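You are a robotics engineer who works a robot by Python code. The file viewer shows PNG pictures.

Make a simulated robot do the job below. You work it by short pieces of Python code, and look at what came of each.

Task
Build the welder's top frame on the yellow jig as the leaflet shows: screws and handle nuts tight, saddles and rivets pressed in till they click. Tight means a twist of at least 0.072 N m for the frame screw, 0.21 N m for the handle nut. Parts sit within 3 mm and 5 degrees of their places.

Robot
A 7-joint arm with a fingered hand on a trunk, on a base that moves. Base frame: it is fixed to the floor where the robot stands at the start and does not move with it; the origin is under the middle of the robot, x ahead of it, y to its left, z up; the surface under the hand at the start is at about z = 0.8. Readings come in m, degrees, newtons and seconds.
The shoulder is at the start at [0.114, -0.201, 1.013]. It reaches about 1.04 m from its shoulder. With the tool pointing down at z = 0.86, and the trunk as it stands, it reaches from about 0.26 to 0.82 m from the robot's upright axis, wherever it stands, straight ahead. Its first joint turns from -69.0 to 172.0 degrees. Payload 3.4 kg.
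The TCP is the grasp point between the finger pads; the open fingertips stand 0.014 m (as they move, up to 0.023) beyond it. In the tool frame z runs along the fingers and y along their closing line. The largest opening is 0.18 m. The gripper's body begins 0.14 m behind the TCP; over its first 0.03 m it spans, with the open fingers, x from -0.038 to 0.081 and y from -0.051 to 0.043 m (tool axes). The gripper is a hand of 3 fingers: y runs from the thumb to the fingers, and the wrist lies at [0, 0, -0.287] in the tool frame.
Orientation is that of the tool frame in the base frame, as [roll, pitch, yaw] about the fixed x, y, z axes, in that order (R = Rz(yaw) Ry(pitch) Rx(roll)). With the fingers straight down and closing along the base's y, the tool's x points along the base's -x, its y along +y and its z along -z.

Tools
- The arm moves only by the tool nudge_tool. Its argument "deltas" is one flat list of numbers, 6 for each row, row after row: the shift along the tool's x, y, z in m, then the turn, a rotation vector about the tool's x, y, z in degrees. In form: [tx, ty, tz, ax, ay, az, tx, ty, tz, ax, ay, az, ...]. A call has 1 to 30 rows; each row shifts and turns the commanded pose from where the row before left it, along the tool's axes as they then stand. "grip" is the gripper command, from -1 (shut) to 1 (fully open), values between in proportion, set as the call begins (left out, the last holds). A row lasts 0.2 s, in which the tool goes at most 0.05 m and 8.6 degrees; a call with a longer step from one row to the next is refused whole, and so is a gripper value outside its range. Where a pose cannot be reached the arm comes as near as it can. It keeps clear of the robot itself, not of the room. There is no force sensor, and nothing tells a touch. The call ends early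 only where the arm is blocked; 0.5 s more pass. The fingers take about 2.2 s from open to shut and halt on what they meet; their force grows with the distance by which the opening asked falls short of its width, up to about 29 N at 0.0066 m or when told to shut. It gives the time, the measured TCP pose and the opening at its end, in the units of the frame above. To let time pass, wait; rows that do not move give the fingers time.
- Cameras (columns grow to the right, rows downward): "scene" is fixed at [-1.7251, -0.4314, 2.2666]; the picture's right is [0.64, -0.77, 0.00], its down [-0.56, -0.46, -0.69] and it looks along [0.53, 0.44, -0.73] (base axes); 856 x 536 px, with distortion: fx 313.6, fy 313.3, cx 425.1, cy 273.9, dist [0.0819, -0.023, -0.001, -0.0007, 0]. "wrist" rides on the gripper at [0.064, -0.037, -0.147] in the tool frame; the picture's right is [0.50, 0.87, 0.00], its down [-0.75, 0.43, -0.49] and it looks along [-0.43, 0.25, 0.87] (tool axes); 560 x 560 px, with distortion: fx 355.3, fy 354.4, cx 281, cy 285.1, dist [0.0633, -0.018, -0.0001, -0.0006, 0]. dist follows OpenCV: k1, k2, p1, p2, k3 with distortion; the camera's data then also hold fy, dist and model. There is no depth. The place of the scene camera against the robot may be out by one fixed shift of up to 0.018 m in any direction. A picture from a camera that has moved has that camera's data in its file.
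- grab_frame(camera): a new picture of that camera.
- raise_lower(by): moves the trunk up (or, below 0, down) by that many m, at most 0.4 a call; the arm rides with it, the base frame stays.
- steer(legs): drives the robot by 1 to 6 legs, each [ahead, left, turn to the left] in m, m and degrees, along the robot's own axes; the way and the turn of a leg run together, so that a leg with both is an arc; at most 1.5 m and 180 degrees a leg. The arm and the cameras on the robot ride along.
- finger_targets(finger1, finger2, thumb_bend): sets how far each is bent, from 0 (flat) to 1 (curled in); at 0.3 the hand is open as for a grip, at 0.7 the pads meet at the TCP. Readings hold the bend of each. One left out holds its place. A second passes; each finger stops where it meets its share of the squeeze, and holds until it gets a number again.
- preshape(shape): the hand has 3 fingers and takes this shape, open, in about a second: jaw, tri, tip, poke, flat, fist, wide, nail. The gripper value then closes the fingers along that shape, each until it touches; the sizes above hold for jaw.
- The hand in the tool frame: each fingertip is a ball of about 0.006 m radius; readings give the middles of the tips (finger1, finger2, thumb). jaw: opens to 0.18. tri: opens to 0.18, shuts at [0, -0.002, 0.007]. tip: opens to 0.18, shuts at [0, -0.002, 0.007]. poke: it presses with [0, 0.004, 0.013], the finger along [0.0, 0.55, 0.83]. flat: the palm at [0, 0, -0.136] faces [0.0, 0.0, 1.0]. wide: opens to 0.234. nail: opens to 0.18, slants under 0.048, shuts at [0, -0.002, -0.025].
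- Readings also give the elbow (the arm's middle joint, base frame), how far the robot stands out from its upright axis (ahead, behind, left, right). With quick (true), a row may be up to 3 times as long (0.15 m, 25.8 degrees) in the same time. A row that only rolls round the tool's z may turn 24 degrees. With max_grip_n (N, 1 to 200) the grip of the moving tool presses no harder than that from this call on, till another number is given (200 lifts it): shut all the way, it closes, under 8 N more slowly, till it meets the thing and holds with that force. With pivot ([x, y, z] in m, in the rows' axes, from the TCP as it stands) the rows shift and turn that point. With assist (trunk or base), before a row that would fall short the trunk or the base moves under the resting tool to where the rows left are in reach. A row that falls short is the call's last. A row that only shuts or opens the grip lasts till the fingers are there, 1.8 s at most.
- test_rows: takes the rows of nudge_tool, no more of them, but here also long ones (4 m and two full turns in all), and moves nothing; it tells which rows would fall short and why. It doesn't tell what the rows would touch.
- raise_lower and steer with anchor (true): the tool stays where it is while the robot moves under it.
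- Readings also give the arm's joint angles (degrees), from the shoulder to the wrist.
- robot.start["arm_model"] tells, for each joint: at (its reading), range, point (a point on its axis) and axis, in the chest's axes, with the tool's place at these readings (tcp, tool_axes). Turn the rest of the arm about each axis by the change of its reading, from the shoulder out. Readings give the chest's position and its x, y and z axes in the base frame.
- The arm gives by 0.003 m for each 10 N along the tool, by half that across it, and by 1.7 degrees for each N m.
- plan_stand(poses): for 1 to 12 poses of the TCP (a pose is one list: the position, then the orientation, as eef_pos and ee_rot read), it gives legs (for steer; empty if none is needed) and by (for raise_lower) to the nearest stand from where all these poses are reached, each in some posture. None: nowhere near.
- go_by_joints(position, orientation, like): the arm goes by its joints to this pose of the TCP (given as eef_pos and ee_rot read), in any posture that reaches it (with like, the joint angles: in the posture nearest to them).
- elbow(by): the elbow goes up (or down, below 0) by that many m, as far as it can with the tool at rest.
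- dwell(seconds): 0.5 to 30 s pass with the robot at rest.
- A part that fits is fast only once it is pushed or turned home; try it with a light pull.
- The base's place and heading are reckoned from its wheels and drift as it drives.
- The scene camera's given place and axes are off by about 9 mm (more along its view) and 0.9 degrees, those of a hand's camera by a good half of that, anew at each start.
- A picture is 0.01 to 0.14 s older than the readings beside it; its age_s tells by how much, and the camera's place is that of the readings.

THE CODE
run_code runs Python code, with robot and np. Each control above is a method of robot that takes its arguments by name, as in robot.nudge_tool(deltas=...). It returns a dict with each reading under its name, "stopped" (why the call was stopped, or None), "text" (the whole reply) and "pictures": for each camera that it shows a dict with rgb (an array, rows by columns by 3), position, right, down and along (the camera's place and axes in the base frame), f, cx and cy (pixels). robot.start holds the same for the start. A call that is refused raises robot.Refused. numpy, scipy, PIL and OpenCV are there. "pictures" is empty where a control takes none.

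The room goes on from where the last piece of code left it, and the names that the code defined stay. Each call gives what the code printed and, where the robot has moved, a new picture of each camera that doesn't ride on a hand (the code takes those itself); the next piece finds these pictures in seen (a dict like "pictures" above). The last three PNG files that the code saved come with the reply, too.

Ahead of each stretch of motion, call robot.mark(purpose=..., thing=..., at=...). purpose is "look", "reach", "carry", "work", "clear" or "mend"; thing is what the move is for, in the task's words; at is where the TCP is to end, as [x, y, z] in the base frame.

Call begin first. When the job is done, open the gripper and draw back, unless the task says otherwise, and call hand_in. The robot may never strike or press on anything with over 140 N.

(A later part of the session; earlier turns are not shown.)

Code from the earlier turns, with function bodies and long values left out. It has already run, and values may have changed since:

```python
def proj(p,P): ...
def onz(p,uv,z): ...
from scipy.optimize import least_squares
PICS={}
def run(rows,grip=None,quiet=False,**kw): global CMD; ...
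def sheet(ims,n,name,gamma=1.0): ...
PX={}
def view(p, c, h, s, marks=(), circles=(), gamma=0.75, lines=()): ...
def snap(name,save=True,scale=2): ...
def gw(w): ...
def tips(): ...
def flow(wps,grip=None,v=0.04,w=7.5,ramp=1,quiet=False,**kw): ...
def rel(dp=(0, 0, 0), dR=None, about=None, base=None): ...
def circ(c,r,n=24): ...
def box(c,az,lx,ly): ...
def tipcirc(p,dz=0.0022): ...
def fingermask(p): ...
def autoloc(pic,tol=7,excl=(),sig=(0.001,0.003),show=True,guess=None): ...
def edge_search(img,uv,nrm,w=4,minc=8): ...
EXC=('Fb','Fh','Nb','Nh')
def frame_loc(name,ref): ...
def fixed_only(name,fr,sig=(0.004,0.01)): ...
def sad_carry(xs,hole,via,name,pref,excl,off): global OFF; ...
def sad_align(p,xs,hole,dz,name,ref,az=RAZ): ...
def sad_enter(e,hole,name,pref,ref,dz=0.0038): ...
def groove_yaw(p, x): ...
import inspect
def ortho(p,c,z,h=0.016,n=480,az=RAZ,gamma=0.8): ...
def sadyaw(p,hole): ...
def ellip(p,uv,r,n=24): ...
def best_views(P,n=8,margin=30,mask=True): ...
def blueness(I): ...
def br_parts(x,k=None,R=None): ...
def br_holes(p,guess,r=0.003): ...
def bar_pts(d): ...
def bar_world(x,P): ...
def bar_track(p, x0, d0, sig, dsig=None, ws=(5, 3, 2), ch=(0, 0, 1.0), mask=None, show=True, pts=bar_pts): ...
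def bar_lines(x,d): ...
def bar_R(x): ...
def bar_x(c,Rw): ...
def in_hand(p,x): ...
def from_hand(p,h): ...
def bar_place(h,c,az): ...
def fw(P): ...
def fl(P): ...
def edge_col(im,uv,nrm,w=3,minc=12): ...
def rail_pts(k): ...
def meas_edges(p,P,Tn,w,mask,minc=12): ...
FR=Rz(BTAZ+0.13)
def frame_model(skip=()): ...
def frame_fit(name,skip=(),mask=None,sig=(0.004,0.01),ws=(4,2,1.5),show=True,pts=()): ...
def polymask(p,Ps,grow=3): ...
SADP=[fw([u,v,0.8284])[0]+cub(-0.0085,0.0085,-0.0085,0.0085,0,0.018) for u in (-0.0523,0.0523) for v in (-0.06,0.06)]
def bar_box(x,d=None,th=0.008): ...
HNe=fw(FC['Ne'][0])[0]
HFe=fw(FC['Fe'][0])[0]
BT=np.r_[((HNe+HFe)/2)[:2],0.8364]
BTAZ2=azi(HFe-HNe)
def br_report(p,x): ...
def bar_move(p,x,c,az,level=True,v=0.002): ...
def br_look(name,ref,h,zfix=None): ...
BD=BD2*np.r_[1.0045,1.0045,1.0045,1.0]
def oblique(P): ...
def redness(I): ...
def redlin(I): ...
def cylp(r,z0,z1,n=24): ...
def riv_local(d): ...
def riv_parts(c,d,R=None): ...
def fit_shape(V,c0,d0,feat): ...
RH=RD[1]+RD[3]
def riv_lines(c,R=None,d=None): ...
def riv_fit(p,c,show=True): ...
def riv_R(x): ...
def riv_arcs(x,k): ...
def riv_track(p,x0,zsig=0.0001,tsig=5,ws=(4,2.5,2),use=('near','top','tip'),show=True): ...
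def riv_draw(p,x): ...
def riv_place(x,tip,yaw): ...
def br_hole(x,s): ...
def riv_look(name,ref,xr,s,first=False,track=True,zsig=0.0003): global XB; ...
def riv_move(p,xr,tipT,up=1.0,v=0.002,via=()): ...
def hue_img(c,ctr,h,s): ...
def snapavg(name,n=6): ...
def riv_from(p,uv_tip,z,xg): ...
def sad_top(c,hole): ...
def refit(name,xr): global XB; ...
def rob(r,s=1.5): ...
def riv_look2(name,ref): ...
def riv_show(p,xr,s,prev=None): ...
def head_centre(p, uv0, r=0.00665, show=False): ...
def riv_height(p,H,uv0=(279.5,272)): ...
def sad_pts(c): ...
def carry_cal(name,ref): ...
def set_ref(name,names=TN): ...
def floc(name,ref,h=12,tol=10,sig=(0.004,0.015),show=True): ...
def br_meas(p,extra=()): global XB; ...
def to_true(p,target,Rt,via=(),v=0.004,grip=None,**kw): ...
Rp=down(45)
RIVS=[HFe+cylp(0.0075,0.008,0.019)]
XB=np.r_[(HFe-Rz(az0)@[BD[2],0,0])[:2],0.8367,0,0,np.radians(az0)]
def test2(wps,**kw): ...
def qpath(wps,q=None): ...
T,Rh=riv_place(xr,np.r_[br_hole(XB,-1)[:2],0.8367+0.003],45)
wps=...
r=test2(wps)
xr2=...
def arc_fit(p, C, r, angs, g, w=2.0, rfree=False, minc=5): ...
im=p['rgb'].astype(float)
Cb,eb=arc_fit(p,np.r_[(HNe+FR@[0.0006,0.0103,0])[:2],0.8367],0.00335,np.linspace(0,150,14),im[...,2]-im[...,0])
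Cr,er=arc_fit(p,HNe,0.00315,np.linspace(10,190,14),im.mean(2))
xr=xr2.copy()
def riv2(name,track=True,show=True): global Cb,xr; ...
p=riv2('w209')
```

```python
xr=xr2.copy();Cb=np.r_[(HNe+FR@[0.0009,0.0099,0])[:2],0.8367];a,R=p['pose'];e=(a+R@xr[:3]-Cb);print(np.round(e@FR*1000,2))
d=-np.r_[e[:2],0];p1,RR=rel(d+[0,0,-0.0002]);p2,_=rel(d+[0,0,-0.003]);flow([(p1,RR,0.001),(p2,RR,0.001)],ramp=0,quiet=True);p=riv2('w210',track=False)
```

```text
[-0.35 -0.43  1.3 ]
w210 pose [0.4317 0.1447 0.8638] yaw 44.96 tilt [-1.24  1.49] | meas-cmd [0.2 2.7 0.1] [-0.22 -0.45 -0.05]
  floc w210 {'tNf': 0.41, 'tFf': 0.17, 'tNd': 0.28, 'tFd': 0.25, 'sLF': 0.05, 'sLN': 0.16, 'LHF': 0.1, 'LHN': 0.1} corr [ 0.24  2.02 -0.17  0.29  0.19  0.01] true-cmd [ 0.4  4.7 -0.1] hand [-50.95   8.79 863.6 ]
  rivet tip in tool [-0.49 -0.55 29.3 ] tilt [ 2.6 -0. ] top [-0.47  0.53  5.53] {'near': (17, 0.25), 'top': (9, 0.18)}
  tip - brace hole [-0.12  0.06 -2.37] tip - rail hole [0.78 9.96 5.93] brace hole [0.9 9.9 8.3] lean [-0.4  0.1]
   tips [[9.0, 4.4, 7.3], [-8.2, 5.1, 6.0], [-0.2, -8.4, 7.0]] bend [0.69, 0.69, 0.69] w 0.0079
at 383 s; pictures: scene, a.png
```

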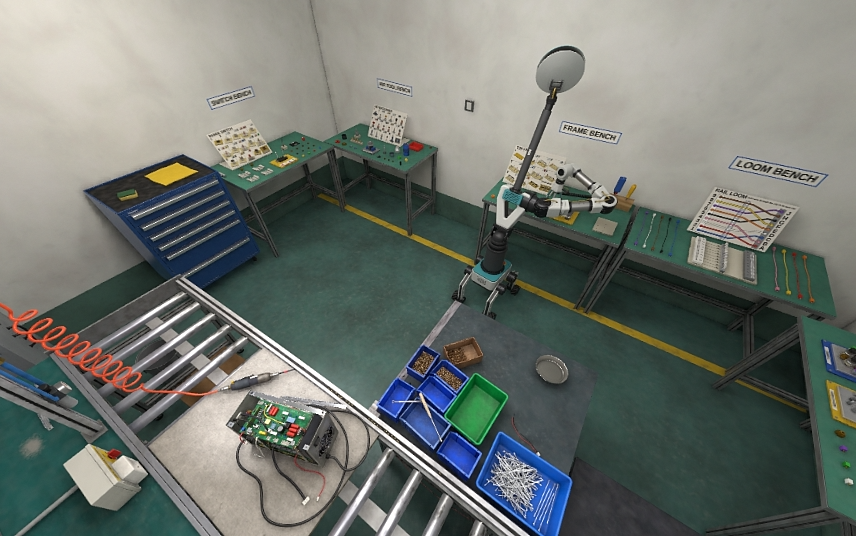

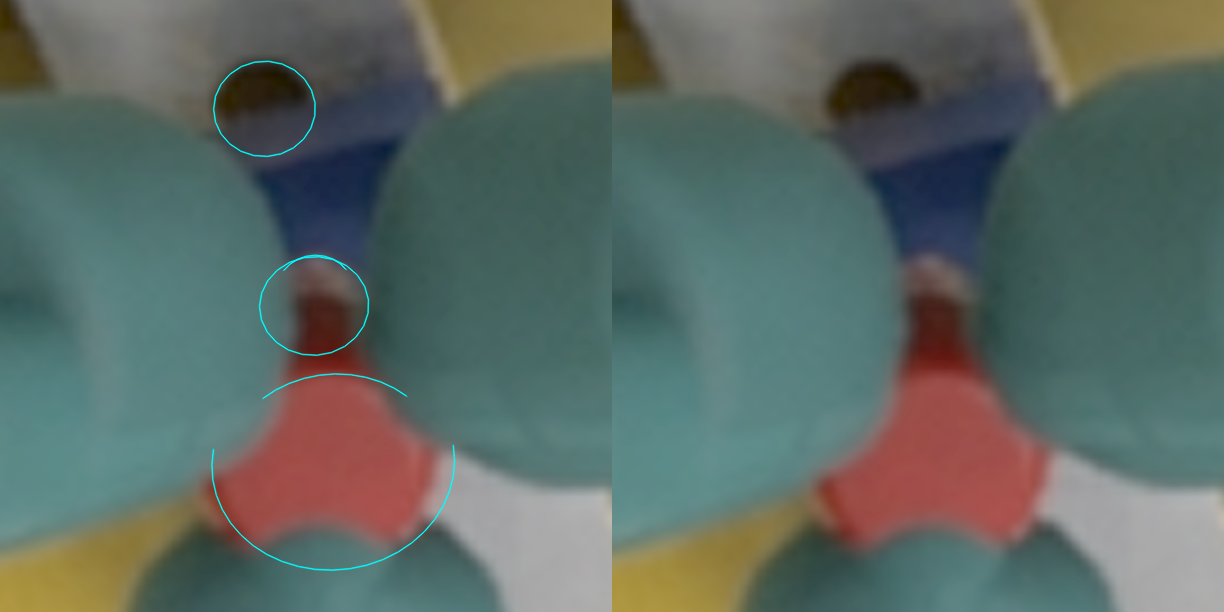

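```python
xr[:2]=[-0.00035,-0.0002];a,R=p['pose'];tip=a+R@xr[:3];print(np.round((tip-HNe)@FR*1000,2))
riv_move(p,xr,np.r_[HNe[:2],0.8367-0.0056]+FR@[0,0.0002,0],up=0,v=0.002,via=[np.r_[tip[:2],0.8367-0.005]]);p=riv2('w211',track=False)
view(p,(280,280),280,2).save('b.png')
```

```text
[1.15 9.76 5.92]
w211 pose [0.4311 0.1354 0.8589] yaw 44.91 tilt [-1.39  1.47] | meas-cmd [-0.4  2.9 -1.6] [-0.24 -0.29 -0.09]
  floc w211 {'tNf': 0.11, 'tFf': 0.22, 'tFd': 0.5, 'sLF': 0.15, 'sLN': 0.16, 'LHF': 0.12, 'LHN': 0.11} corr [ 0.49  2.83  0.68  0.18 -0.22 -0.05] true-cmd [ 0.1  5.8 -0.9] hand [-52.3    0.33 859.58]
  rivet tip in tool [-0.41 -0.8  29.3 ] tilt [ 2.6 -0. ] top [-0.39  0.29  5.53] {'near': (16, 0.16), 'top': (7, 0.06)}
  tip - brace hole [-0.97 -8.67 -6.41] tip - rail hole [-0.07  1.23  1.89] brace hole [0.9 9.9 8.3] lean [-0.7  0.3]
   tips [[8.3, 3.8, 6.2], [-7.6, 4.2, 6.6], [-0.2, -8.4, 7.0]] bend [0.69, 0.69, 0.69] w 0.0073
at 385 s; pictures: scene, a.png, b.png
```

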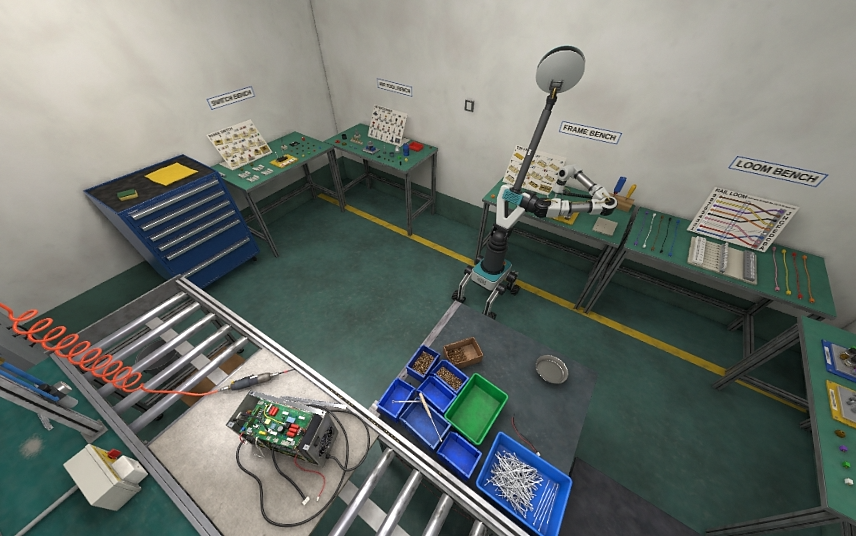

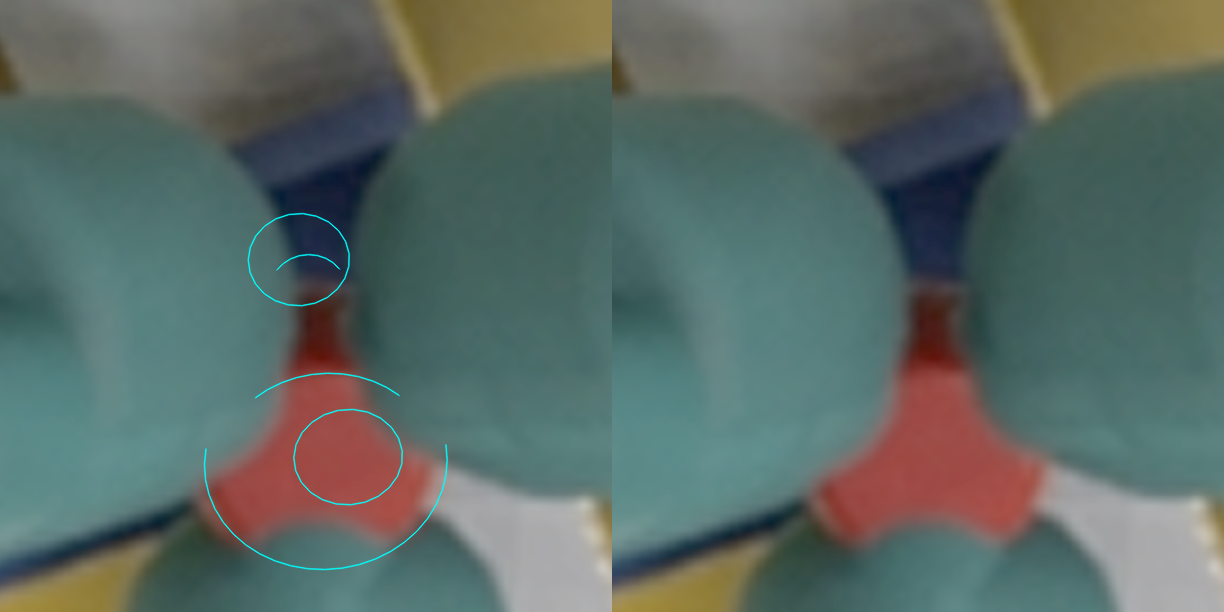

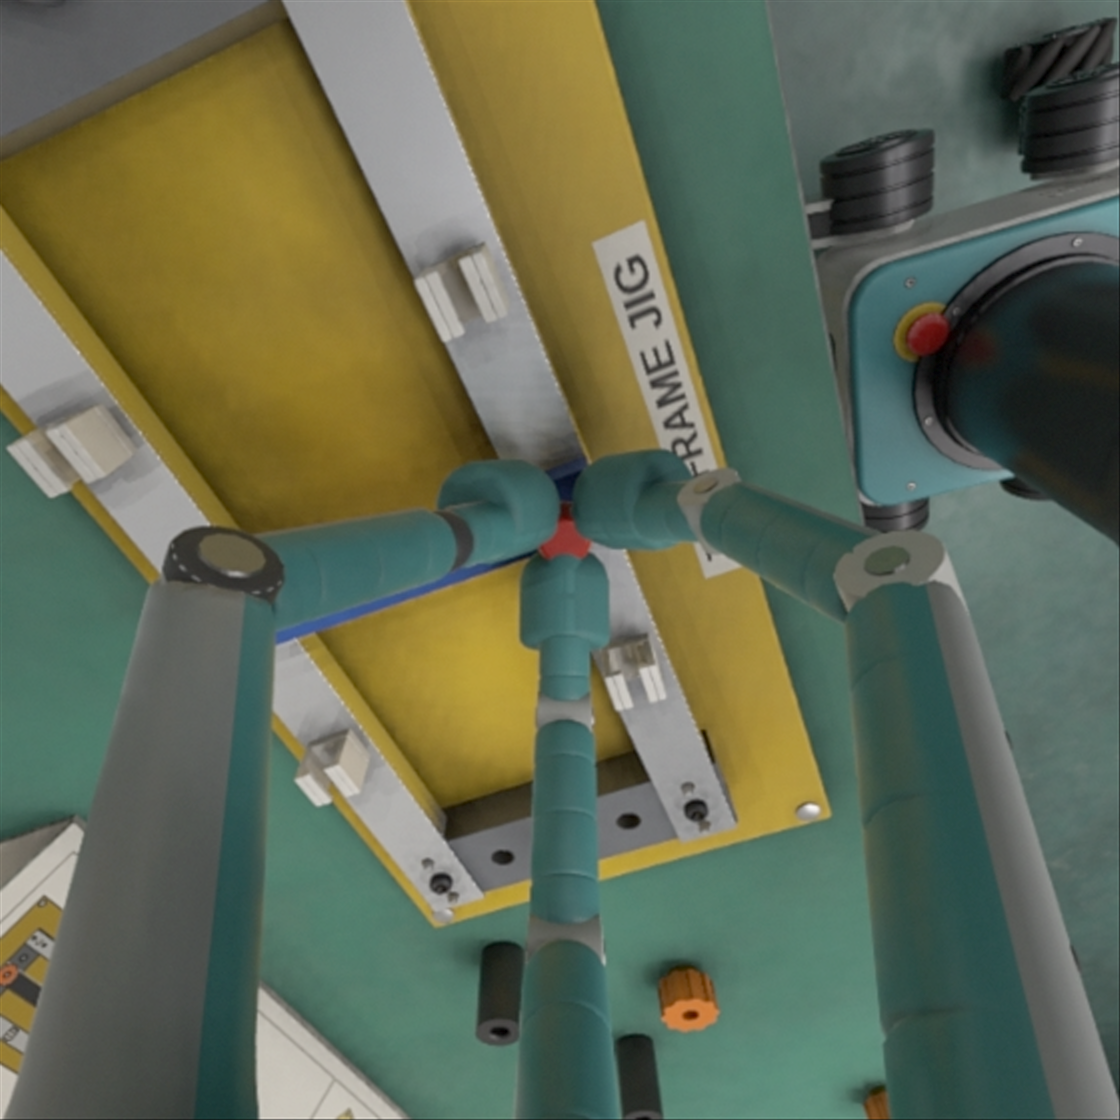

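```python
def br_near(p):
    im=p['rgb'].astype(float);out={}
    # top edge on the camera's side, between the fingers; end edge; far top edge under the thumb
    def run_(P,Tn,g,sgn,w=4):
        u=proj(p,P);t=proj(p,P+Tn*5e-4)-u;n=np.c_[t[:,1],-t[:,0]];n/=np.linalg.norm(n,axis=1)[:,None];n*=np.sign((n*(proj(p,P+sgn*5e-4)-u)).sum(1))[:,None];e,ok=edge_search(g,u,n,w,4);return fl(onz(p,e[ok],P[0,2]))
    U,V_=FR[:,0],FR[:,1]
    A=run_(fw(np.c_[np.linspace(-0.0615,-0.054,10),np.full(10,-0.009),np.full(10,0.8367)]),np.tile(U,(10,1)),-im[...,1],-V_)
    B=run_(fw(np.c_[np.linspace(-0.03,0.035,20),np.full(20,0.0105),np.full(20,0.8367)]),np.tile(U,(20,1)),im[...,2]-im[...,0],V_)
    C=run_(fw(np.c_[np.full(6,-0.063),np.linspace(-0.0085,-0.0065,6),np.full(6,0.8367)]),np.tile(V_,(6,1)),-im[...,0],-U,3)
    k=np.polyfit(B[:,0],B[:,1],1)
    print('  near edge v+9.9: %.2f'%(np.median(A[:,1])*1000+9.93),np.round(A[:,1]*1000,1),'| far edge line at near hole %.2f, at far hole %.2f'%(np.polyval(k,-0.0523)*1000-9.93,np.polyval(k,0.0522)*1000-9.93+0.58),'| end u',np.round(C[:,0]*1000+63.38,2))
    return A,B,C
A,B,C=br_near(p)
view(p,(230,280),110,5,gamma=0.6,marks=fw(np.vstack([A,B,C]))).save('a.png')
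```

```text
Traceback (most recent call last):
  File "code302", line 9, in br_near
    C=run_(fw(np.c_[np.full(6,-0.063),np.linspace(-0.0085,-0.0065,6),np.full(6,0.8367)]),np.tile(V_,(6,1)),-im[...,0],-U,3)
  File "code302", line 5, in run_
    u=proj(p,P);t=proj(p,P+Tn*5e-4)-u;n=np.c_[t[:,1],-t[:,0]];n/=np.linalg.norm(n,axis=1)[:,None];n*=np.sign((n*(proj(p,P+sgn*5e-4)-u)).sum(1))[:,None];e,ok=edge_search(g,u,n,w,4);return fl(onz(p,e[ok],P[0,2]))
                                                                                                                                                                                              ~~~^^^^^^^^^^^^^^^^
  File "code2", line 25, in onz
    d=ray(p,uv);o=np.array(p['position']);t=(z-o[2])/d[:,2];return o+d*t[:,None]
  File "code2", line 22, in ray
    n=cv2.undistortPointsIter(uv,K,D,None,None,(3,50,1e-9)).reshape(-1,2)
      ~~~~~~~~~~~~~~~~~~~~~~~^^^^^^^^^^^^^^^^^^^^^^^^^^^^^^
cv2.error: OpenCV(4.12.0) /io/opencv/modules/calib3d/src/undistort.dispatch.cpp:347: error: (-215:Assertion failed) CV_IS_MAT(_src) && CV_IS_MAT(_dst) && (_src->rows == 1 || _src->cols == 1) && (_dst->rows == 1 || _dst->cols == 1) && _src->cols + _src->rows - 1 == _dst->rows + _dst->cols - 1 && (CV_MAT_TYPE(_src->type) == CV_32FC2 || CV_MAT_TYPE(_src->type) == CV_64FC2) && (CV_MAT_TYPE(_dst->type) == CV_32FC2 || CV_MAT_TYPE(_dst->type) == CV_64FC2) in function 'cvUndistortPointsInternal'
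at 385 s; pictures: none, as the robot has not moved
```

```python
src=inspect.getsource(br_near).replace("return fl(onz(p,e[ok],P[0,2]))","return fl(onz(p,e[ok],P[0,2])) if ok.any() else np.zeros((0,3))");exec(src)
A,B,C=br_near(p)
x_=np.r_[BT[:2]+(FR@[0,0.0006,0])[:2],0.8367,0,0,np.radians(BTAZ2-0.6)]
sheet([view(p,(230,280),110,5,gamma=0.6,marks=fw(np.vstack([A,B,C]))),view(p,(281,253),34,16,gamma=0.6,marks=fw(np.vstack([A,B,C])),lines=bar_lines(x_,BD)+[bar_world(x_,box([0,0,-0.008],0,BD[0]/2,BD[1]/2))])],2,'a.png')
```

```text
near edge v+9.9: 1.33 [-8.7 -8.6 -8.5 -8.6 -8.6 -8.6 -8.5 -8.6 -8.6] | far edge line at near hole 1.09, at far hole 0.46 | end u []
at 385 s; pictures: none, as the robot has not moved
```

```python
d=FR@np.array([-0.0001,-0.00065,0]);p1,RR=rel(d+[0,0,-0.0003]);p2,_=rel(d+[0,0,-0.0042]);flow([(p1,RR,0.001),(p2,RR,0.0012)],ramp=0,quiet=True)
p=riv2('w212',track=False);br_near(p);riv_height(p,HNe,(281,270));riv_height(PICS['w211']['cal'],HNe+FR@[0,0.0006,0],(281,270))
```

```text
w212 pose [0.4316 0.135  0.8559] yaw 44.95 tilt [-1.45  1.45] | meas-cmd [ 0.1  3.3 -0.4] [-0.25 -0.24 -0.05]
  floc w212 {'tNf': 0.05, 'tFf': 0.07, 'tFd': 0.38, 'sLF': 0.08, 'sLN': 0.1, 'LHF': 0.14, 'LHN': 0.16} corr [ 0.11  2.96 -0.19  0.17 -0.2  -0.09] true-cmd [ 0.2  6.2 -0.6] hand [-52.2    0.12 855.67]
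  rivet tip in tool [ 0.04 -0.75 29.3 ] tilt [ 2.6 -0. ] top [0.06 0.34 5.53] {'near': (17, 0.19), 'top': (6, 0.05)}
  tip - brace hole [ -0.91  -8.89 -10.31] tip - rail hole [-0.01  1.01 -2.01] brace hole [0.9 9.9 8.3] lean [-0.6  0.3]
   tips [[8.3, 3.8, 6.2], [-7.6, 4.2, 6.6], [-0.2, -8.4, 7.0]] bend [0.69, 0.69, 0.69] w 0.0081
  near edge v+9.9: 0.90 [-9.3 -9.  -9.  -9.1 -9.1 -9.  -9. ] | far edge line at near hole 0.69, at far hole 0.40 | end u [0.66 0.64 0.54 0.44 1.46]
  head [282.58 270.36] top over seat 4.18 lateral [-0.29  0.06] top under TCP 4.99
  head [282.1 270.9] top over seat 7.88 lateral [-0.01  0.  ] top under TCP 5.20
at 386 s; pictures: scene, a.png
```

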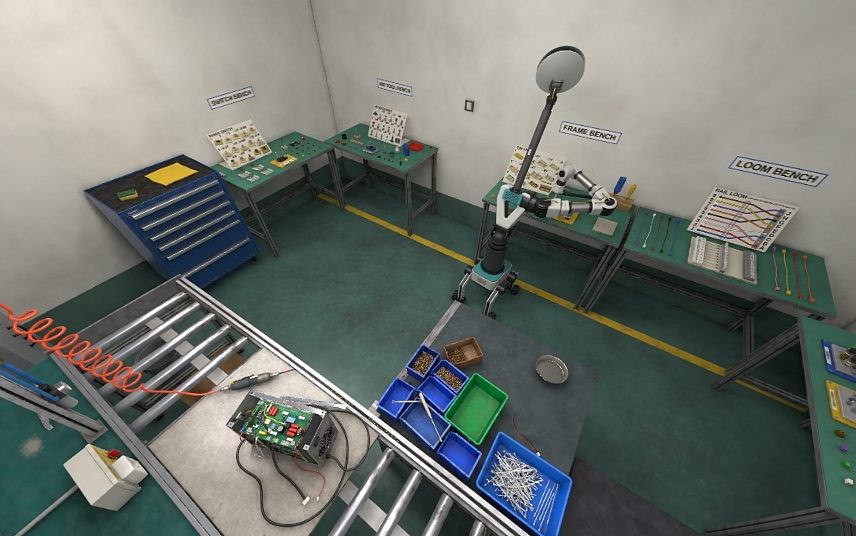

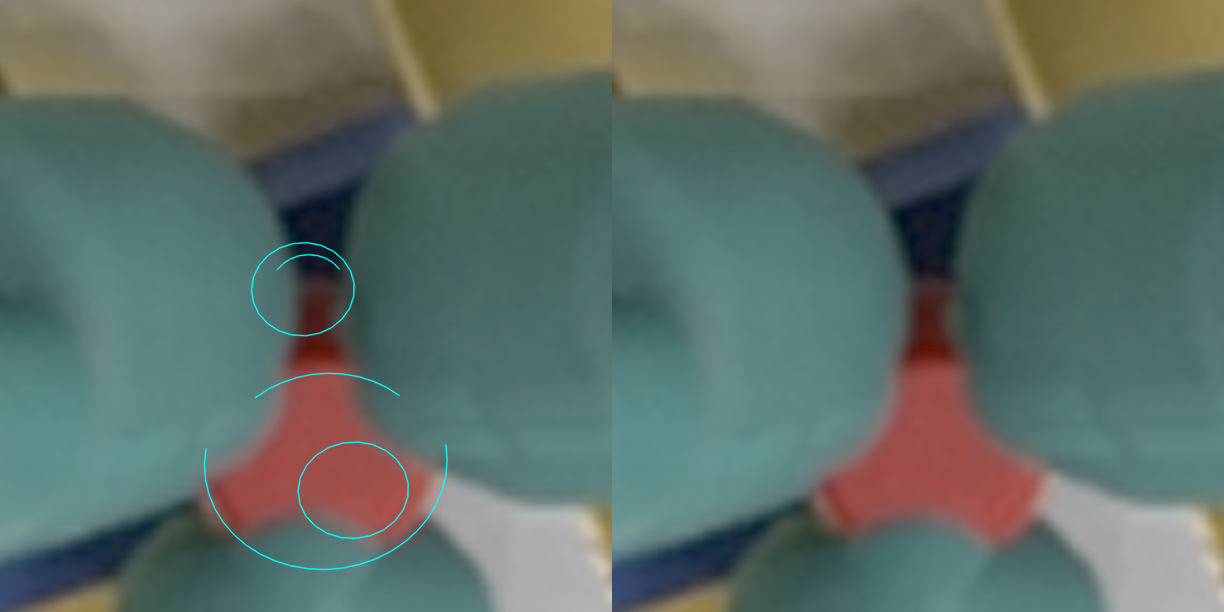

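```python
robot.mark(purpose='work',thing='rivet',at=[0.432,0.139,0.8512])
d=FR@np.array([0,-0.0002,0]);p1,RR=rel(d+[0,0,-0.0035]);p2,_=rel(d+[0,0,-0.0112]);flow([(p1,RR,0.002),(p2,RR,0.002)],ramp=0,quiet=True);tips()
p=snap('w213',False)
pp,RR=rel((0,0,0.0118));flow([(pp,RR,0.004)],ramp=0,quiet=True);tips();q=snap('w214',False)
p=floc('w213','w208');riv_height(p,HNe,(282,270));q=floc('w214','w208',sig=(0.004,0.03));riv_height(q,HNe,(282,270))
sheet([view(c_,(281,262),34,9,gamma=0.6) for c_ in (p,q)],2,'a.png')
```

```text
tips [[7.1, 3.3, 6.2], [-7.6, 4.2, 6.6], [-0.5, -7.3, 5.7]] bend [0.69, 0.69, 0.69] w 0.0091
w213 pose [0.4322 0.1341 0.8533] yaw 44.94 tilt [-1.06  1.39] | meas-cmd [0.7 2.5 8.2] [-0.31 -0.63 -0.07]
   tips [[6.4, 4.8, 7.3], [-7.3, 5.0, 5.9], [0.7, -7.1, 7.1]] bend [0.69, 0.69, 0.69] w 0.0068
w214 pose [0.4318 0.1339 0.8565] yaw 44.91 tilt [-1.37  1.51] | meas-cmd [ 0.3  2.3 -0.4] [-0.19 -0.32 -0.1 ]
  floc w213 {'tNf': 0.11, 'tFf': 0.1, 'tFd': 0.43, 'sLF': 0.05, 'sLN': 0.09, 'LHF': 0.05, 'LHN': 0.25} corr [-0.16  3.35 -1.75  0.05 -0.1  -0.16] true-cmd [0.6 5.8 6.5] hand [-51.92  -0.48 851.54]
  head [284.03 272.27] top over seat 1.22 lateral [-0.46  0.09] top under TCP 3.83
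  floc w214 {'tNf': 0.3, 'tFf': 0.35, 'tFd': 0.33, 'sLF': 0.12, 'sLN': 0.2, 'LHF': 0.14, 'LHN': 0.08} corr [ 0.16  3.78 -0.81  0.18 -0.25 -0.  ] true-cmd [ 0.4  6.1 -1.2] hand [-52.03  -0.24 855.65]
  head [283.91 271.53] top over seat 4.96 lateral [-0.61  0.12] top under TCP 4.19
at 389 s; pictures: scene, a.png
```

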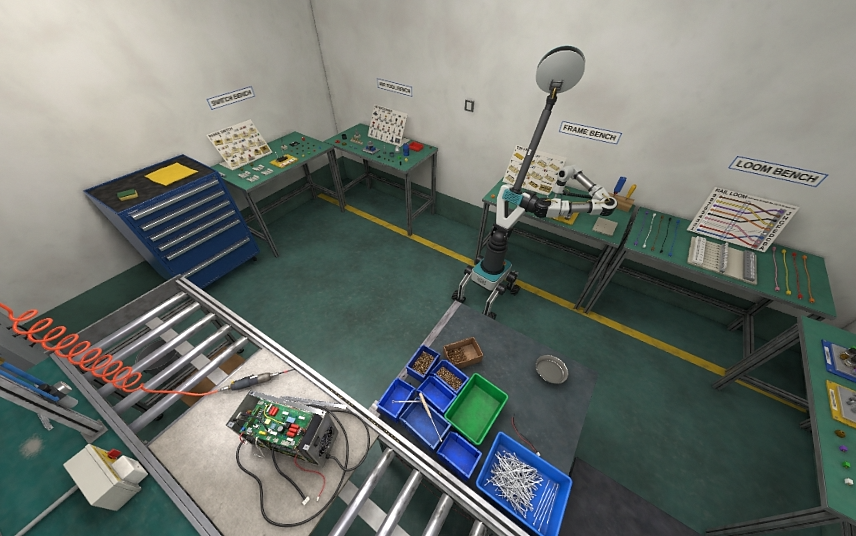

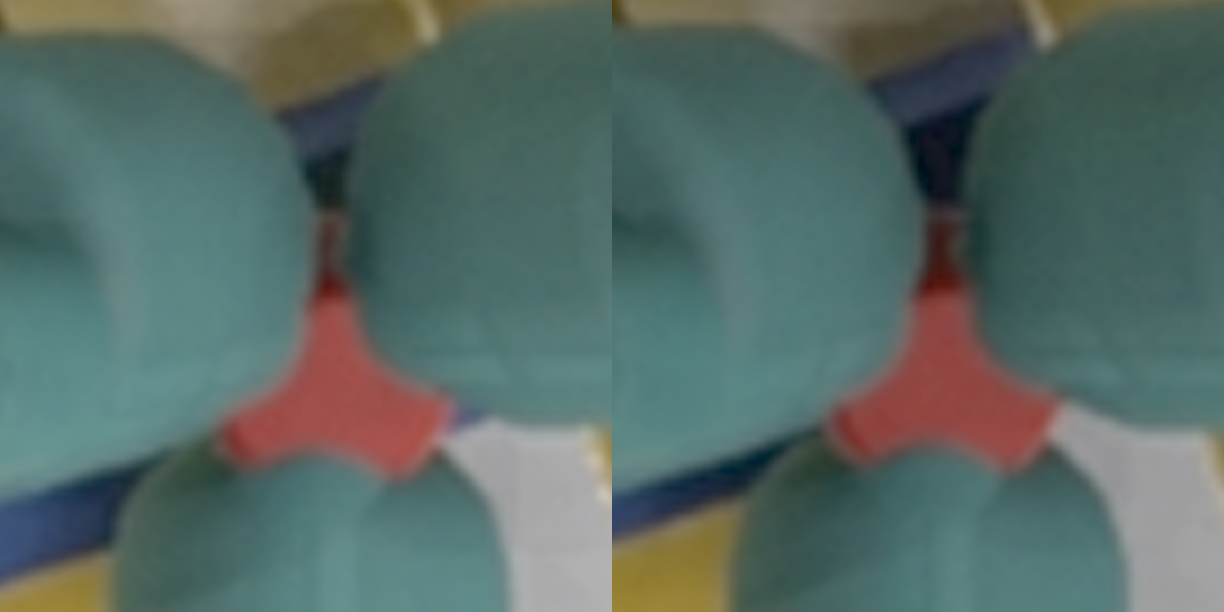

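```python
pp,RR=rel((0,0,-0.003));flow([(pp,RR,0.003)],ramp=0,quiet=True)
run(np.zeros((1,6)),grip=gw(0.022),quiet=True);tips()
p=snap('w215',False);p=floc('w215','w208');RVN=np.r_[HNe[:2],0.8467];z,L=riv_height(p,HNe,proj(p,RVN)[0])
sheet([view(p,(281,266),34,9,gamma=0.6,lines=riv_lines(np.r_[HNe[:2],z-RH])[1:]),view(p,(281,266),34,9,gamma=0.6)],2,'a.png')
```

```text
tips [[15.1, 9.0, 7.3], [-14.2, 9.0, 7.5], [-0.3, -16.2, 7.6]] bend [0.65, 0.65, 0.66] w 0.0215
w215 pose [0.4303 0.1335 0.854 ] yaw 45.05 tilt [-1.44  1.51] | meas-cmd [-1.2  1.9  0.2] [-0.19 -0.25  0.05]
  floc w215 {'tFf': 0.08, 'tFd': 0.5, 'sLF': 0.05, 'sLN': 0.08, 'LHF': 0.08, 'LHN': 0.13} corr [ 1.73  3.88 -1.01  0.14 -0.18 -0.23] true-cmd [ 0.5  5.8 -0.8] hand [-51.96  -0.52 853.03]
  head [282.96 271.27] top over seat 1.54 lateral [-0.02  0.  ] top under TCP 4.99
at 391 s; pictures: scene, a.png
```

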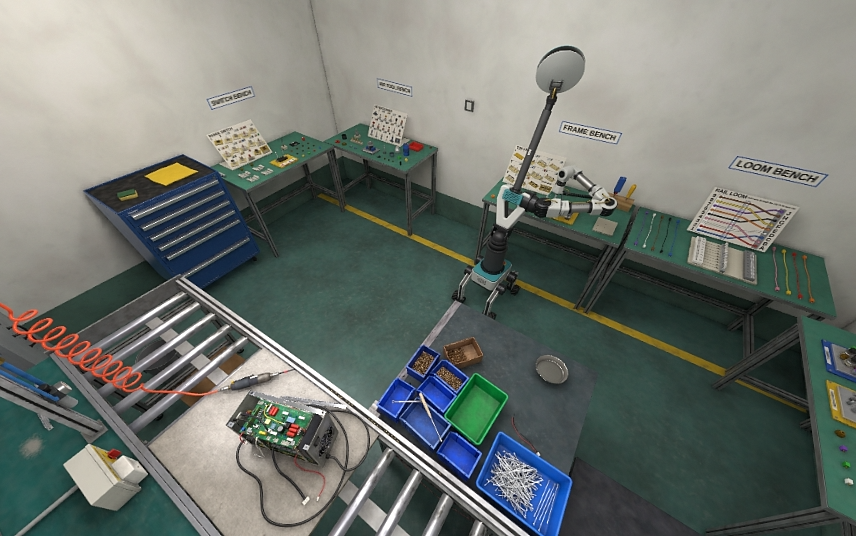

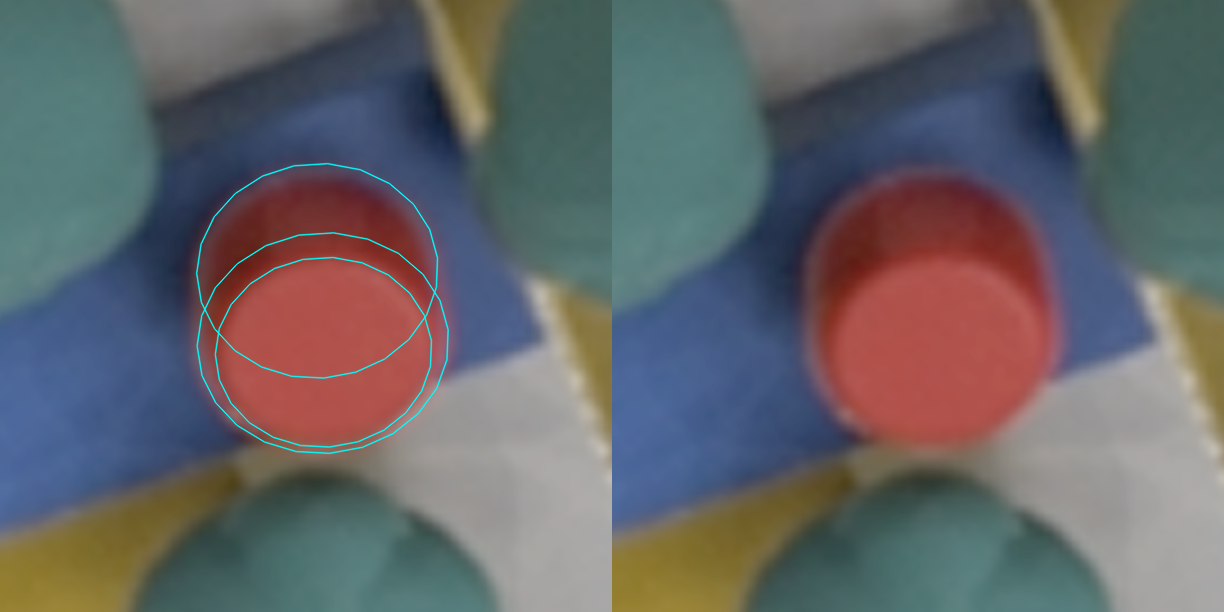

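```python
RVN=np.r_[HNe[:2],0.8475]+FR@[0,0.0003,0]
to_true(p,RVN+[0,0,0.0183]-Rp@[0.0007,0.0008,0],Rp,v=0.007)
run(np.zeros((1,6)),grip=-1,max_grip_n=12,quiet=True);tips()
p=snap('w216',False);p=floc('w216','w208');a,R=p['pose'];o=R.T@(RVN-a);cen=p['tips'].mean(0)+[0.00055,-0.0001,0];print('  rivet top in tool',np.round(o*1000,2),'tips centre',np.round(cen*1000,2))
if np.linalg.norm((o-cen)[:2])<0.003 and o[2]>0.015:
    d=R@np.r_[(o-cen)[:2],0];p1,RR=rel(d+[0,0,-0.0005]);p2,_=rel(d+[0,0,-(o[2]-0.0153)-0.011]);flow([(p1,RR,0.002),(p2,RR,0.002)],ramp=0,quiet=True);tips()
    p=snap('w217',False);p=floc('w217','w208');a,R=p['pose'];print('  rivet top in tool',np.round(R.T@(RVN-a)*1000,2))
sheet([view(PICS['w216']['cal'],(281,262),34,9,gamma=0.6),view(p,(281,262),34,9,gamma=0.6,lines=riv_lines(RVN-[0,0,RH])[1:],circles=tipcirc(p))],2,'a.png')
```

```text
tips [[4.4, 2.7, 6.8], [-4.0, 4.2, 7.9], [0.4, -1.9, 7.7]] bend [0.7, 0.7, 0.7] w 0.0
w216 pose [0.4313 0.1346 0.8651] yaw 44.93 tilt [-0.23 -0.03] | meas-cmd [-0.8  2.3 -1.5] [-0.08 -0.21 -0.25]
  floc w216 {'tNf': 0.05, 'tFf': 0.11, 'tFd': 0.26, 'sLF': 0.05, 'sLN': 0.03, 'LHF': 0.02, 'LHN': 0.13} corr [ 1.34  3.13 -0.07  0.2  -0.21 -0.13] true-cmd [ 0.5  5.4 -1.6] hand [-51.37  -0.19 865.03]
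  rivet top in tool [ 0.44  1.   17.53] tips centre [0.82 1.57 7.47]
   tips [[5.0, 2.8, 6.7], [-3.8, 3.0, 6.9], [0.3, -3.7, 8.0]] bend [0.7, 0.71, 0.7] w 0.0
w217 pose [0.4323 0.1356 0.8615] yaw 44.85 tilt [-0.06  0.11] | meas-cmd [-0.5  3.4  8.1] [ 0.06 -0.37 -0.33]
  floc w217 {'tNf': 0.19, 'tFf': 0.1, 'tFd': 0.36, 'sLF': 0.11, 'sLN': 0.1, 'LHF': 0.11, 'LHN': 0.1} corr [ 0.57  2.85  0.15  0.05 -0.14 -0.1 ] true-cmd [0.1 6.2 8.3] hand [-51.05   0.44 861.69]
  rivet top in tool [ 1.09  0.72 14.19]
at 395 s; pictures: scene, a.png
```

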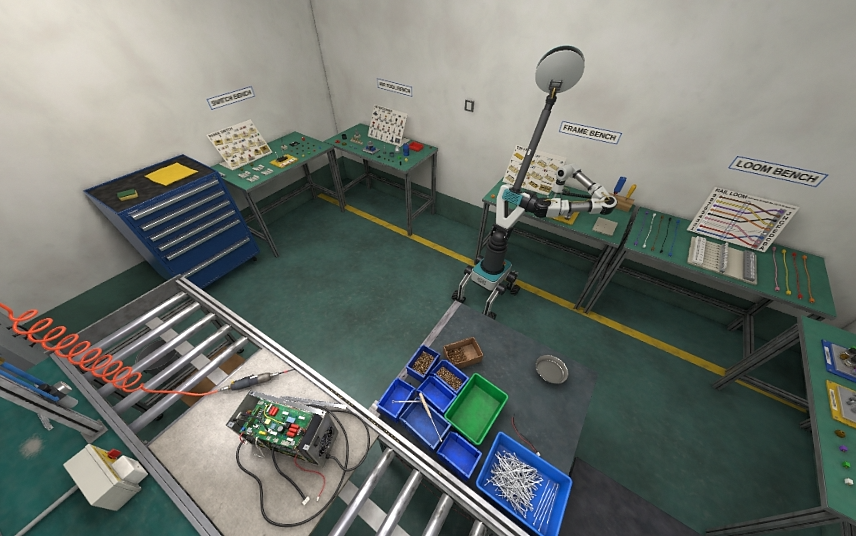

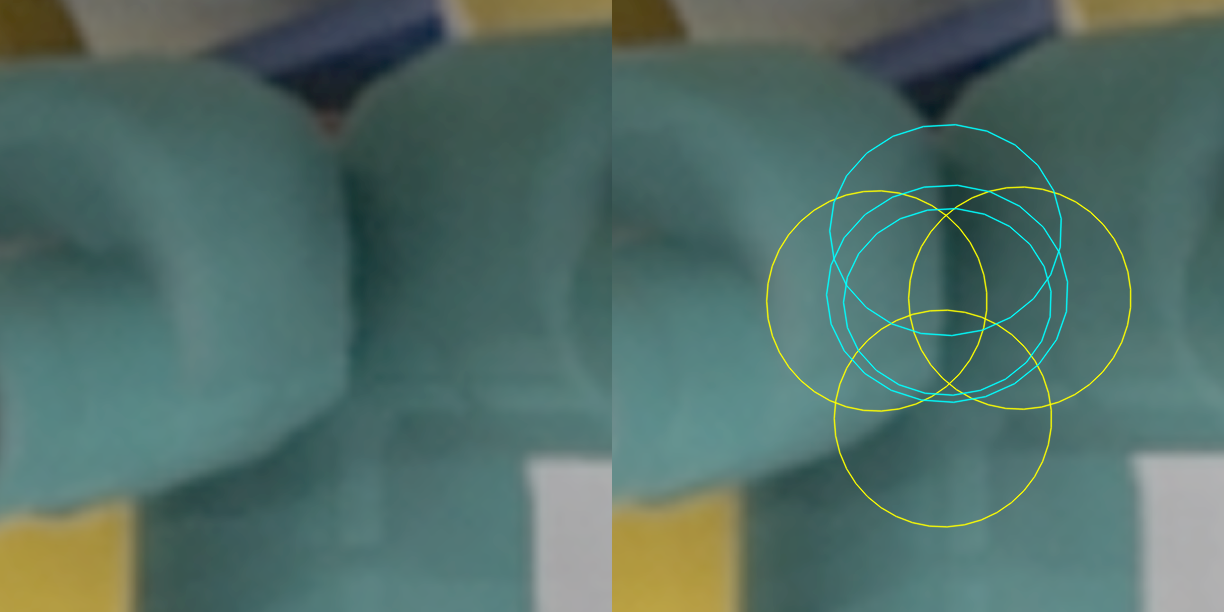

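```python
pp,RR=rel((0,0,0.0105));flow([(pp,RR,0.006)],ramp=0,quiet=True)
run(np.zeros((1,6)),grip=gw(0.022),quiet=True)
p=snap('w218',False);p=floc('w218','w208');RVN=np.r_[HNe[:2],0.8467];riv_height(p,HNe,proj(p,RVN)[0])
a,R=p['pose'];T=np.r_[(RVN+FR@[0,0.0003,0]-R@[0.0003,-0.0002,0])[:2],0.8523];to_true(p,T,R,v=0.004)
run(np.zeros((1,6)),grip=-1,max_grip_n=4,quiet=True);tips()
p=snap('w219',False)
pp,RR=rel((0,0,0.0046));flow([(pp,RR,0.0025)],ramp=0,quiet=True);tips();q=snap('w220',False)
p=floc('w219','w208');riv_height(p,HNe,proj(p,RVN)[0]);q=floc('w220','w208',sig=(0.004,0.03));riv_height(q,HNe,proj(q,RVN)[0])
sheet([view(c_,(281,266),30,9,gamma=0.6) for c_ in (PICS['w218']['cal'],p,q)],3,'a.png')
```

```text
w218 pose [0.4323 0.1347 0.8626] yaw 44.93 tilt [-0.16 -0.02] | meas-cmd [-0.4  2.5 -1.3] [-0.07 -0.28 -0.24]
  floc w218 {'tNf': 0.11, 'tFf': 0.05, 'tFd': 0.44, 'sLF': 0.07, 'sLN': 0.09, 'LHF': 0.42, 'LHN': 0.01} corr [ 1.14  3.29  0.06  0.15 -0.07 -0.15] true-cmd [ 0.7  5.8 -1.2] hand [-50.48  -0.09 862.7 ]
  head [285.36 260.94] top over seat 1.13 lateral [-0.02  0.01] top under TCP 15.07
   tips [[8.9, 5.2, 7.4], [-10.6, 5.9, 7.6], [-0.3, -10.9, 7.1]] bend [0.68, 0.67, 0.67] w 0.0125
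w219 pose [0.4314 0.1352 0.8534] yaw 44.74 tilt [-0.23  0.04] | meas-cmd [ 0.4  2.4 -0.1] [-0.01 -0.21 -0.43]
   tips [[7.8, 5.5, 6.0], [-9.7, 5.2, 6.2], [-0.2, -9.7, 7.4]] bend [0.69, 0.68, 0.68] w 0.0113
w220 pose [0.4308 0.1366 0.8577] yaw 44.86 tilt [-0.17  0.03] | meas-cmd [-0.2  3.8 -0.4] [-0.02 -0.27 -0.31]
  floc w219 {'tNf': 0.06, 'tFf': 0.12, 'tFd': 0.35, 'sLF': 0.01, 'sLN': 0.03, 'LHF': 0.15, 'LHN': 0.12} corr [ 0.06  2.96 -0.69  0.06 -0.13  0.02] true-cmd [ 0.5  5.3 -0.8] hand [-52.46   0.29 852.71]
  head [281.55 270.11] top over seat 0.83 lateral [ 0.04 -0.01] top under TCP 5.38
  floc w220 {'tNf': 0.12, 'tFf': 0.1, 'tNd': 0.13, 'tFd': 0.39, 'sLF': 0.08, 'sLN': 0.11, 'LHF': 0.16, 'LHN': 0.19} corr [ 0.5   2.22 -0.93  0.05 -0.17 -0.1 ] true-cmd [ 0.3  6.  -1.3] hand [-52.54   0.98 856.77]
  head [281.01 265.77] top over seat 1.28 lateral [-0.02  0.  ] top under TCP 8.99
at 400 s; pictures: scene, a.png
```

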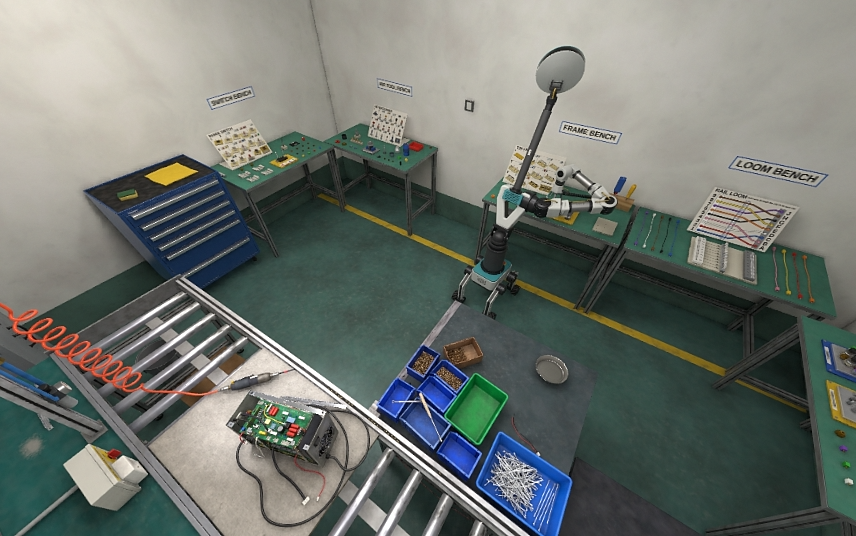

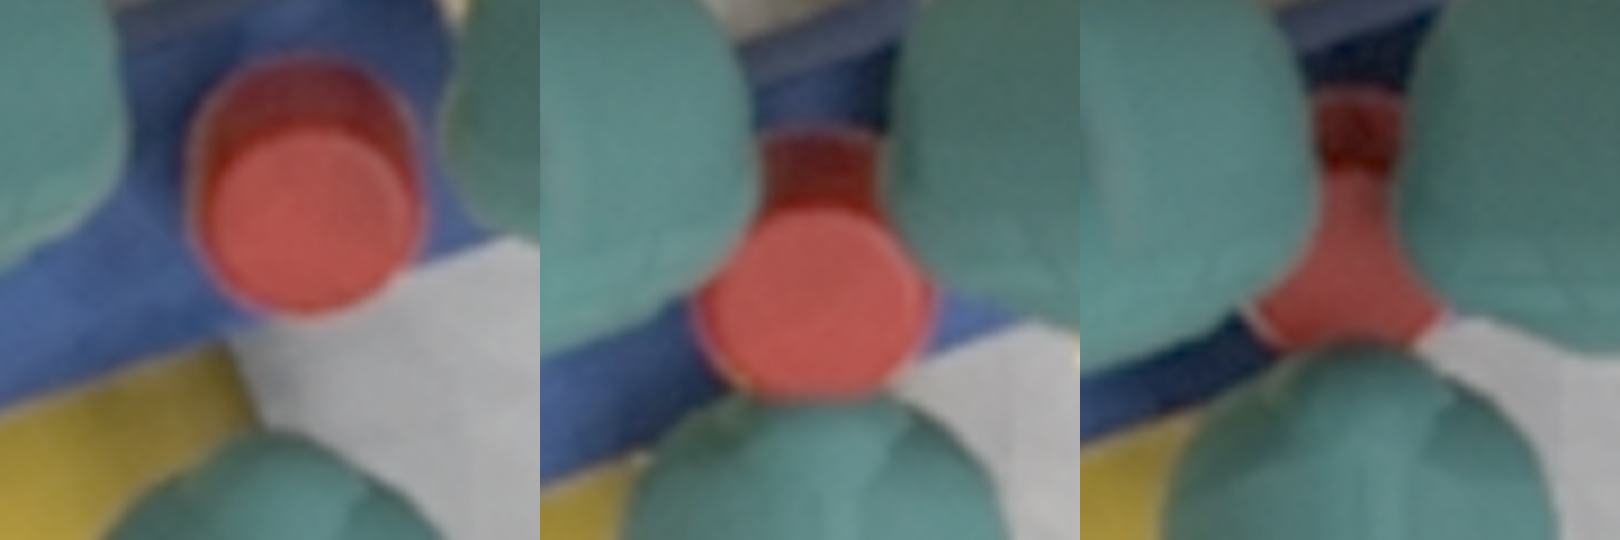

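```python
robot.mark(purpose='clear',thing='rivet',at=[0.432,0.139,0.857])
run(np.zeros((1,6)),grip=gw(0.034),quiet=True);tips()
p=snap('w221',False);p=floc('w221','w208');riv_height(p,HNe,proj(p,RVN)[0]);br_near(p)
RIVS=[HFe+cylp(0.0075,0.008,0.019),HNe+cylp(0.0075,0.008,0.019)]
view(p,(280,280),280,2).save('b.png')
for k in ('sp1','sp2','nut1','nut2'): print(k,np.round(PX[k],4),oblique(PX[k]-[0,0,0.01])[:30])
```

```text
tips [[20.3, 11.0, 6.9], [-20.4, 12.5, 7.0], [-0.3, -22.9, 7.4]] bend [0.63, 0.63, 0.62] w 0.0346
w221 pose [0.4305 0.1368 0.8575] yaw 44.88 tilt [-0.18  0.03] | meas-cmd [-0.4  4.  -0.6] [-0.02 -0.25 -0.29]
  floc w221 {'tNf': 0.11, 'tFf': 0.08, 'tNd': 0.14, 'tFd': 0.42, 'sLF': 0.0, 'sLN': 0.05, 'LHF': 0.12, 'LHN': 0.05} corr [ 0.45  2.09 -0.87  0.07 -0.16 -0.09] true-cmd [ 0.   6.1 -1.5] hand [-52.84   1.08 856.62]
  head [280.49 265.65] top over seat 0.97 lateral [-0.08  0.02] top under TCP 9.15
  near edge v+9.9: 2.41 [-7.5 -7.6 -7.4] | far edge line at near hole 1.11, at far hole 0.75 | end u [ 0.39  0.33  0.14 -0.02  0.01  0.05]
sp1 [0.5265 0.3855 0.8339] [(64, 0.804, 'w87', True), (64, 0.8, 'w120', True), (63, 0.393, 'w215', True), (63, 0.392, 'w213', True), (62, 0.395, 'w211', True), (62, 0.394, 'w214', True), (62, 0.393, 'w212', True), (62, 0.392, 'w221', True), (62, 0.392, 'w220', True), (62, 0.39, 'w219', True), (61, 0.396, 'w216', True), (61, 0.395, 'w218', True), (61, 0.394, 'w217', True), (61, 0.39, 'w210', True), (60, 0.392, 'w209', True), (60, 0.392, 'w208', True), (60, 0.364, 'w202', True), (60, 0.363, 'w203', True), (60, 0.363, 'w201', True), (59, 0.369, 'w200', True), (59, 0.369, 'w189', True), (59, 0.368, 'w199', True), (59, 0.368, 'w198', True), (59, 0.363, 'w194', True), (59, 0.361, 'w197', True), (59, 0.361, 'w195', True), (59,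 0.36, 'w196', True), (58, 0.371, 'w190', True), (58, 0.371, 'w187', True), (58, 0.37, 'w188', True)]
sp2 [0.4813 0.4874 0.8341] [(67, 0.475, 'w211', True), (67, 0.455, 'w203', True), (66, 0.471, 'w209', True), (66, 0.469, 'w210', True), (66, 0.46, 'w200', True), (66, 0.459, 'w199', True), (66, 0.459, 'w189', True), (66, 0.456, 'w202', True), (66, 0.455, 'w201', True), (65, 0.916, 'w125', True), (65, 0.471, 'w208', True), (65, 0.461, 'w190', True), (65, 0.461, 'w187', True), (65, 0.46, 'w188', True), (65, 0.459, 'w198', True), (65, 0.458, 'w192', True), (65, 0.458, 'w191', True), (65, 0.399, 'w136', True), (64, 0.4, 'w156', True), (64, 0.399, 'w158', True), (64, 0.398, 'w157', True), (63, 0.402, 'w154', True), (63, 0.401, 'w155', True), (61, 0.733, 'w88', True), (61, 0.552, 'w26', True), (60, 0.348, 'w71', True), (60, 0.348, 'w70', True), (59, 0.64, 'w89', True), (59, 0.352, 'w68', True), (58, 0.329, 'w80', True)]
nut1 [0.4438 0.43   0.8185] [(67, 0.473, 'w145', True), (67, 0.473, 'w144', True), (66, 0.476, 'w142', True), (66, 0.474, 'w143', True), (65, 0.474, 'w141', True), (65, 0.414, 'w43', True), (64, 0.414, 'w42', True), (64, 0.413, 'w41', True), (63, 0.424, 'w215', True), (63, 0.423, 'w213', True), (63, 0.416, 'w40', True), (63, 0.414, 'w39', True), (62, 0.427, 'w211', True), (62, 0.425, 'w214', True), (62, 0.425, 'w212', True), (62, 0.422, 'w221', True), (62, 0.422, 'w220', True), (62, 0.421, 'w219', True), (61, 0.427, 'w216', True), (61, 0.426, 'w218', True), (61, 0.425, 'w217', True), (61, 0.421, 'w210', True), (61, 0.33, 'w6', True), (60, 0.423, 'w209', True), (60, 0.423, 'w208', True), (60, 0.372, 'w136', True), (60, 0.372, 'w134', True), (60, 0.372, 'w133', True), (59, 0.707, 'w88', True), (59, 0.594, 'w99', False)]
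nut2 [0.3499 0.5844 0.8184] [(66, 0.751, 'w99', False), (66, 0.751, 'w98', True), (66, 0.751, 'w97', True), (66, 0.751, 'w96', True), (65, 0.866, 'w88', True), (65, 0.754, 'w90', True), (65, 0.753, 'w922', True), (65, 0.753, 'w921', True), (65, 0.753, 'w920', True), (65, 0.753, 'w91', True), (65, 0.752, 'w95', True), (65, 0.752, 'w94', True), (65, 0.752, 'w93', True), (65, 0.466, 'w77', True), (63, 0.762, 'w89', True), (63, 0.527, 'w11', True), (62, 0.528, 'w8', True), (59, 0.539, 'w4b', False), (59, 0.539, 'w4', True), (55, 0.524, 'w114', True), (54, 0.529, 'w111', True), (54, 0.525, 'w112_2', True), (54, 0.525, 'w112_1', True), (54, 0.525, 'w112_0', True), (54, 0.524, 'w113', True), (54, 0.524, 'w112_9', True), (54, 0.524, 'w112_8', True), (54, 0.524, 'w112_7', True), (54, 0.524, 'w112_6', True), (54, 0.524, 'w112_5', True)]
at 401 s; pictures: scene, b.png
```

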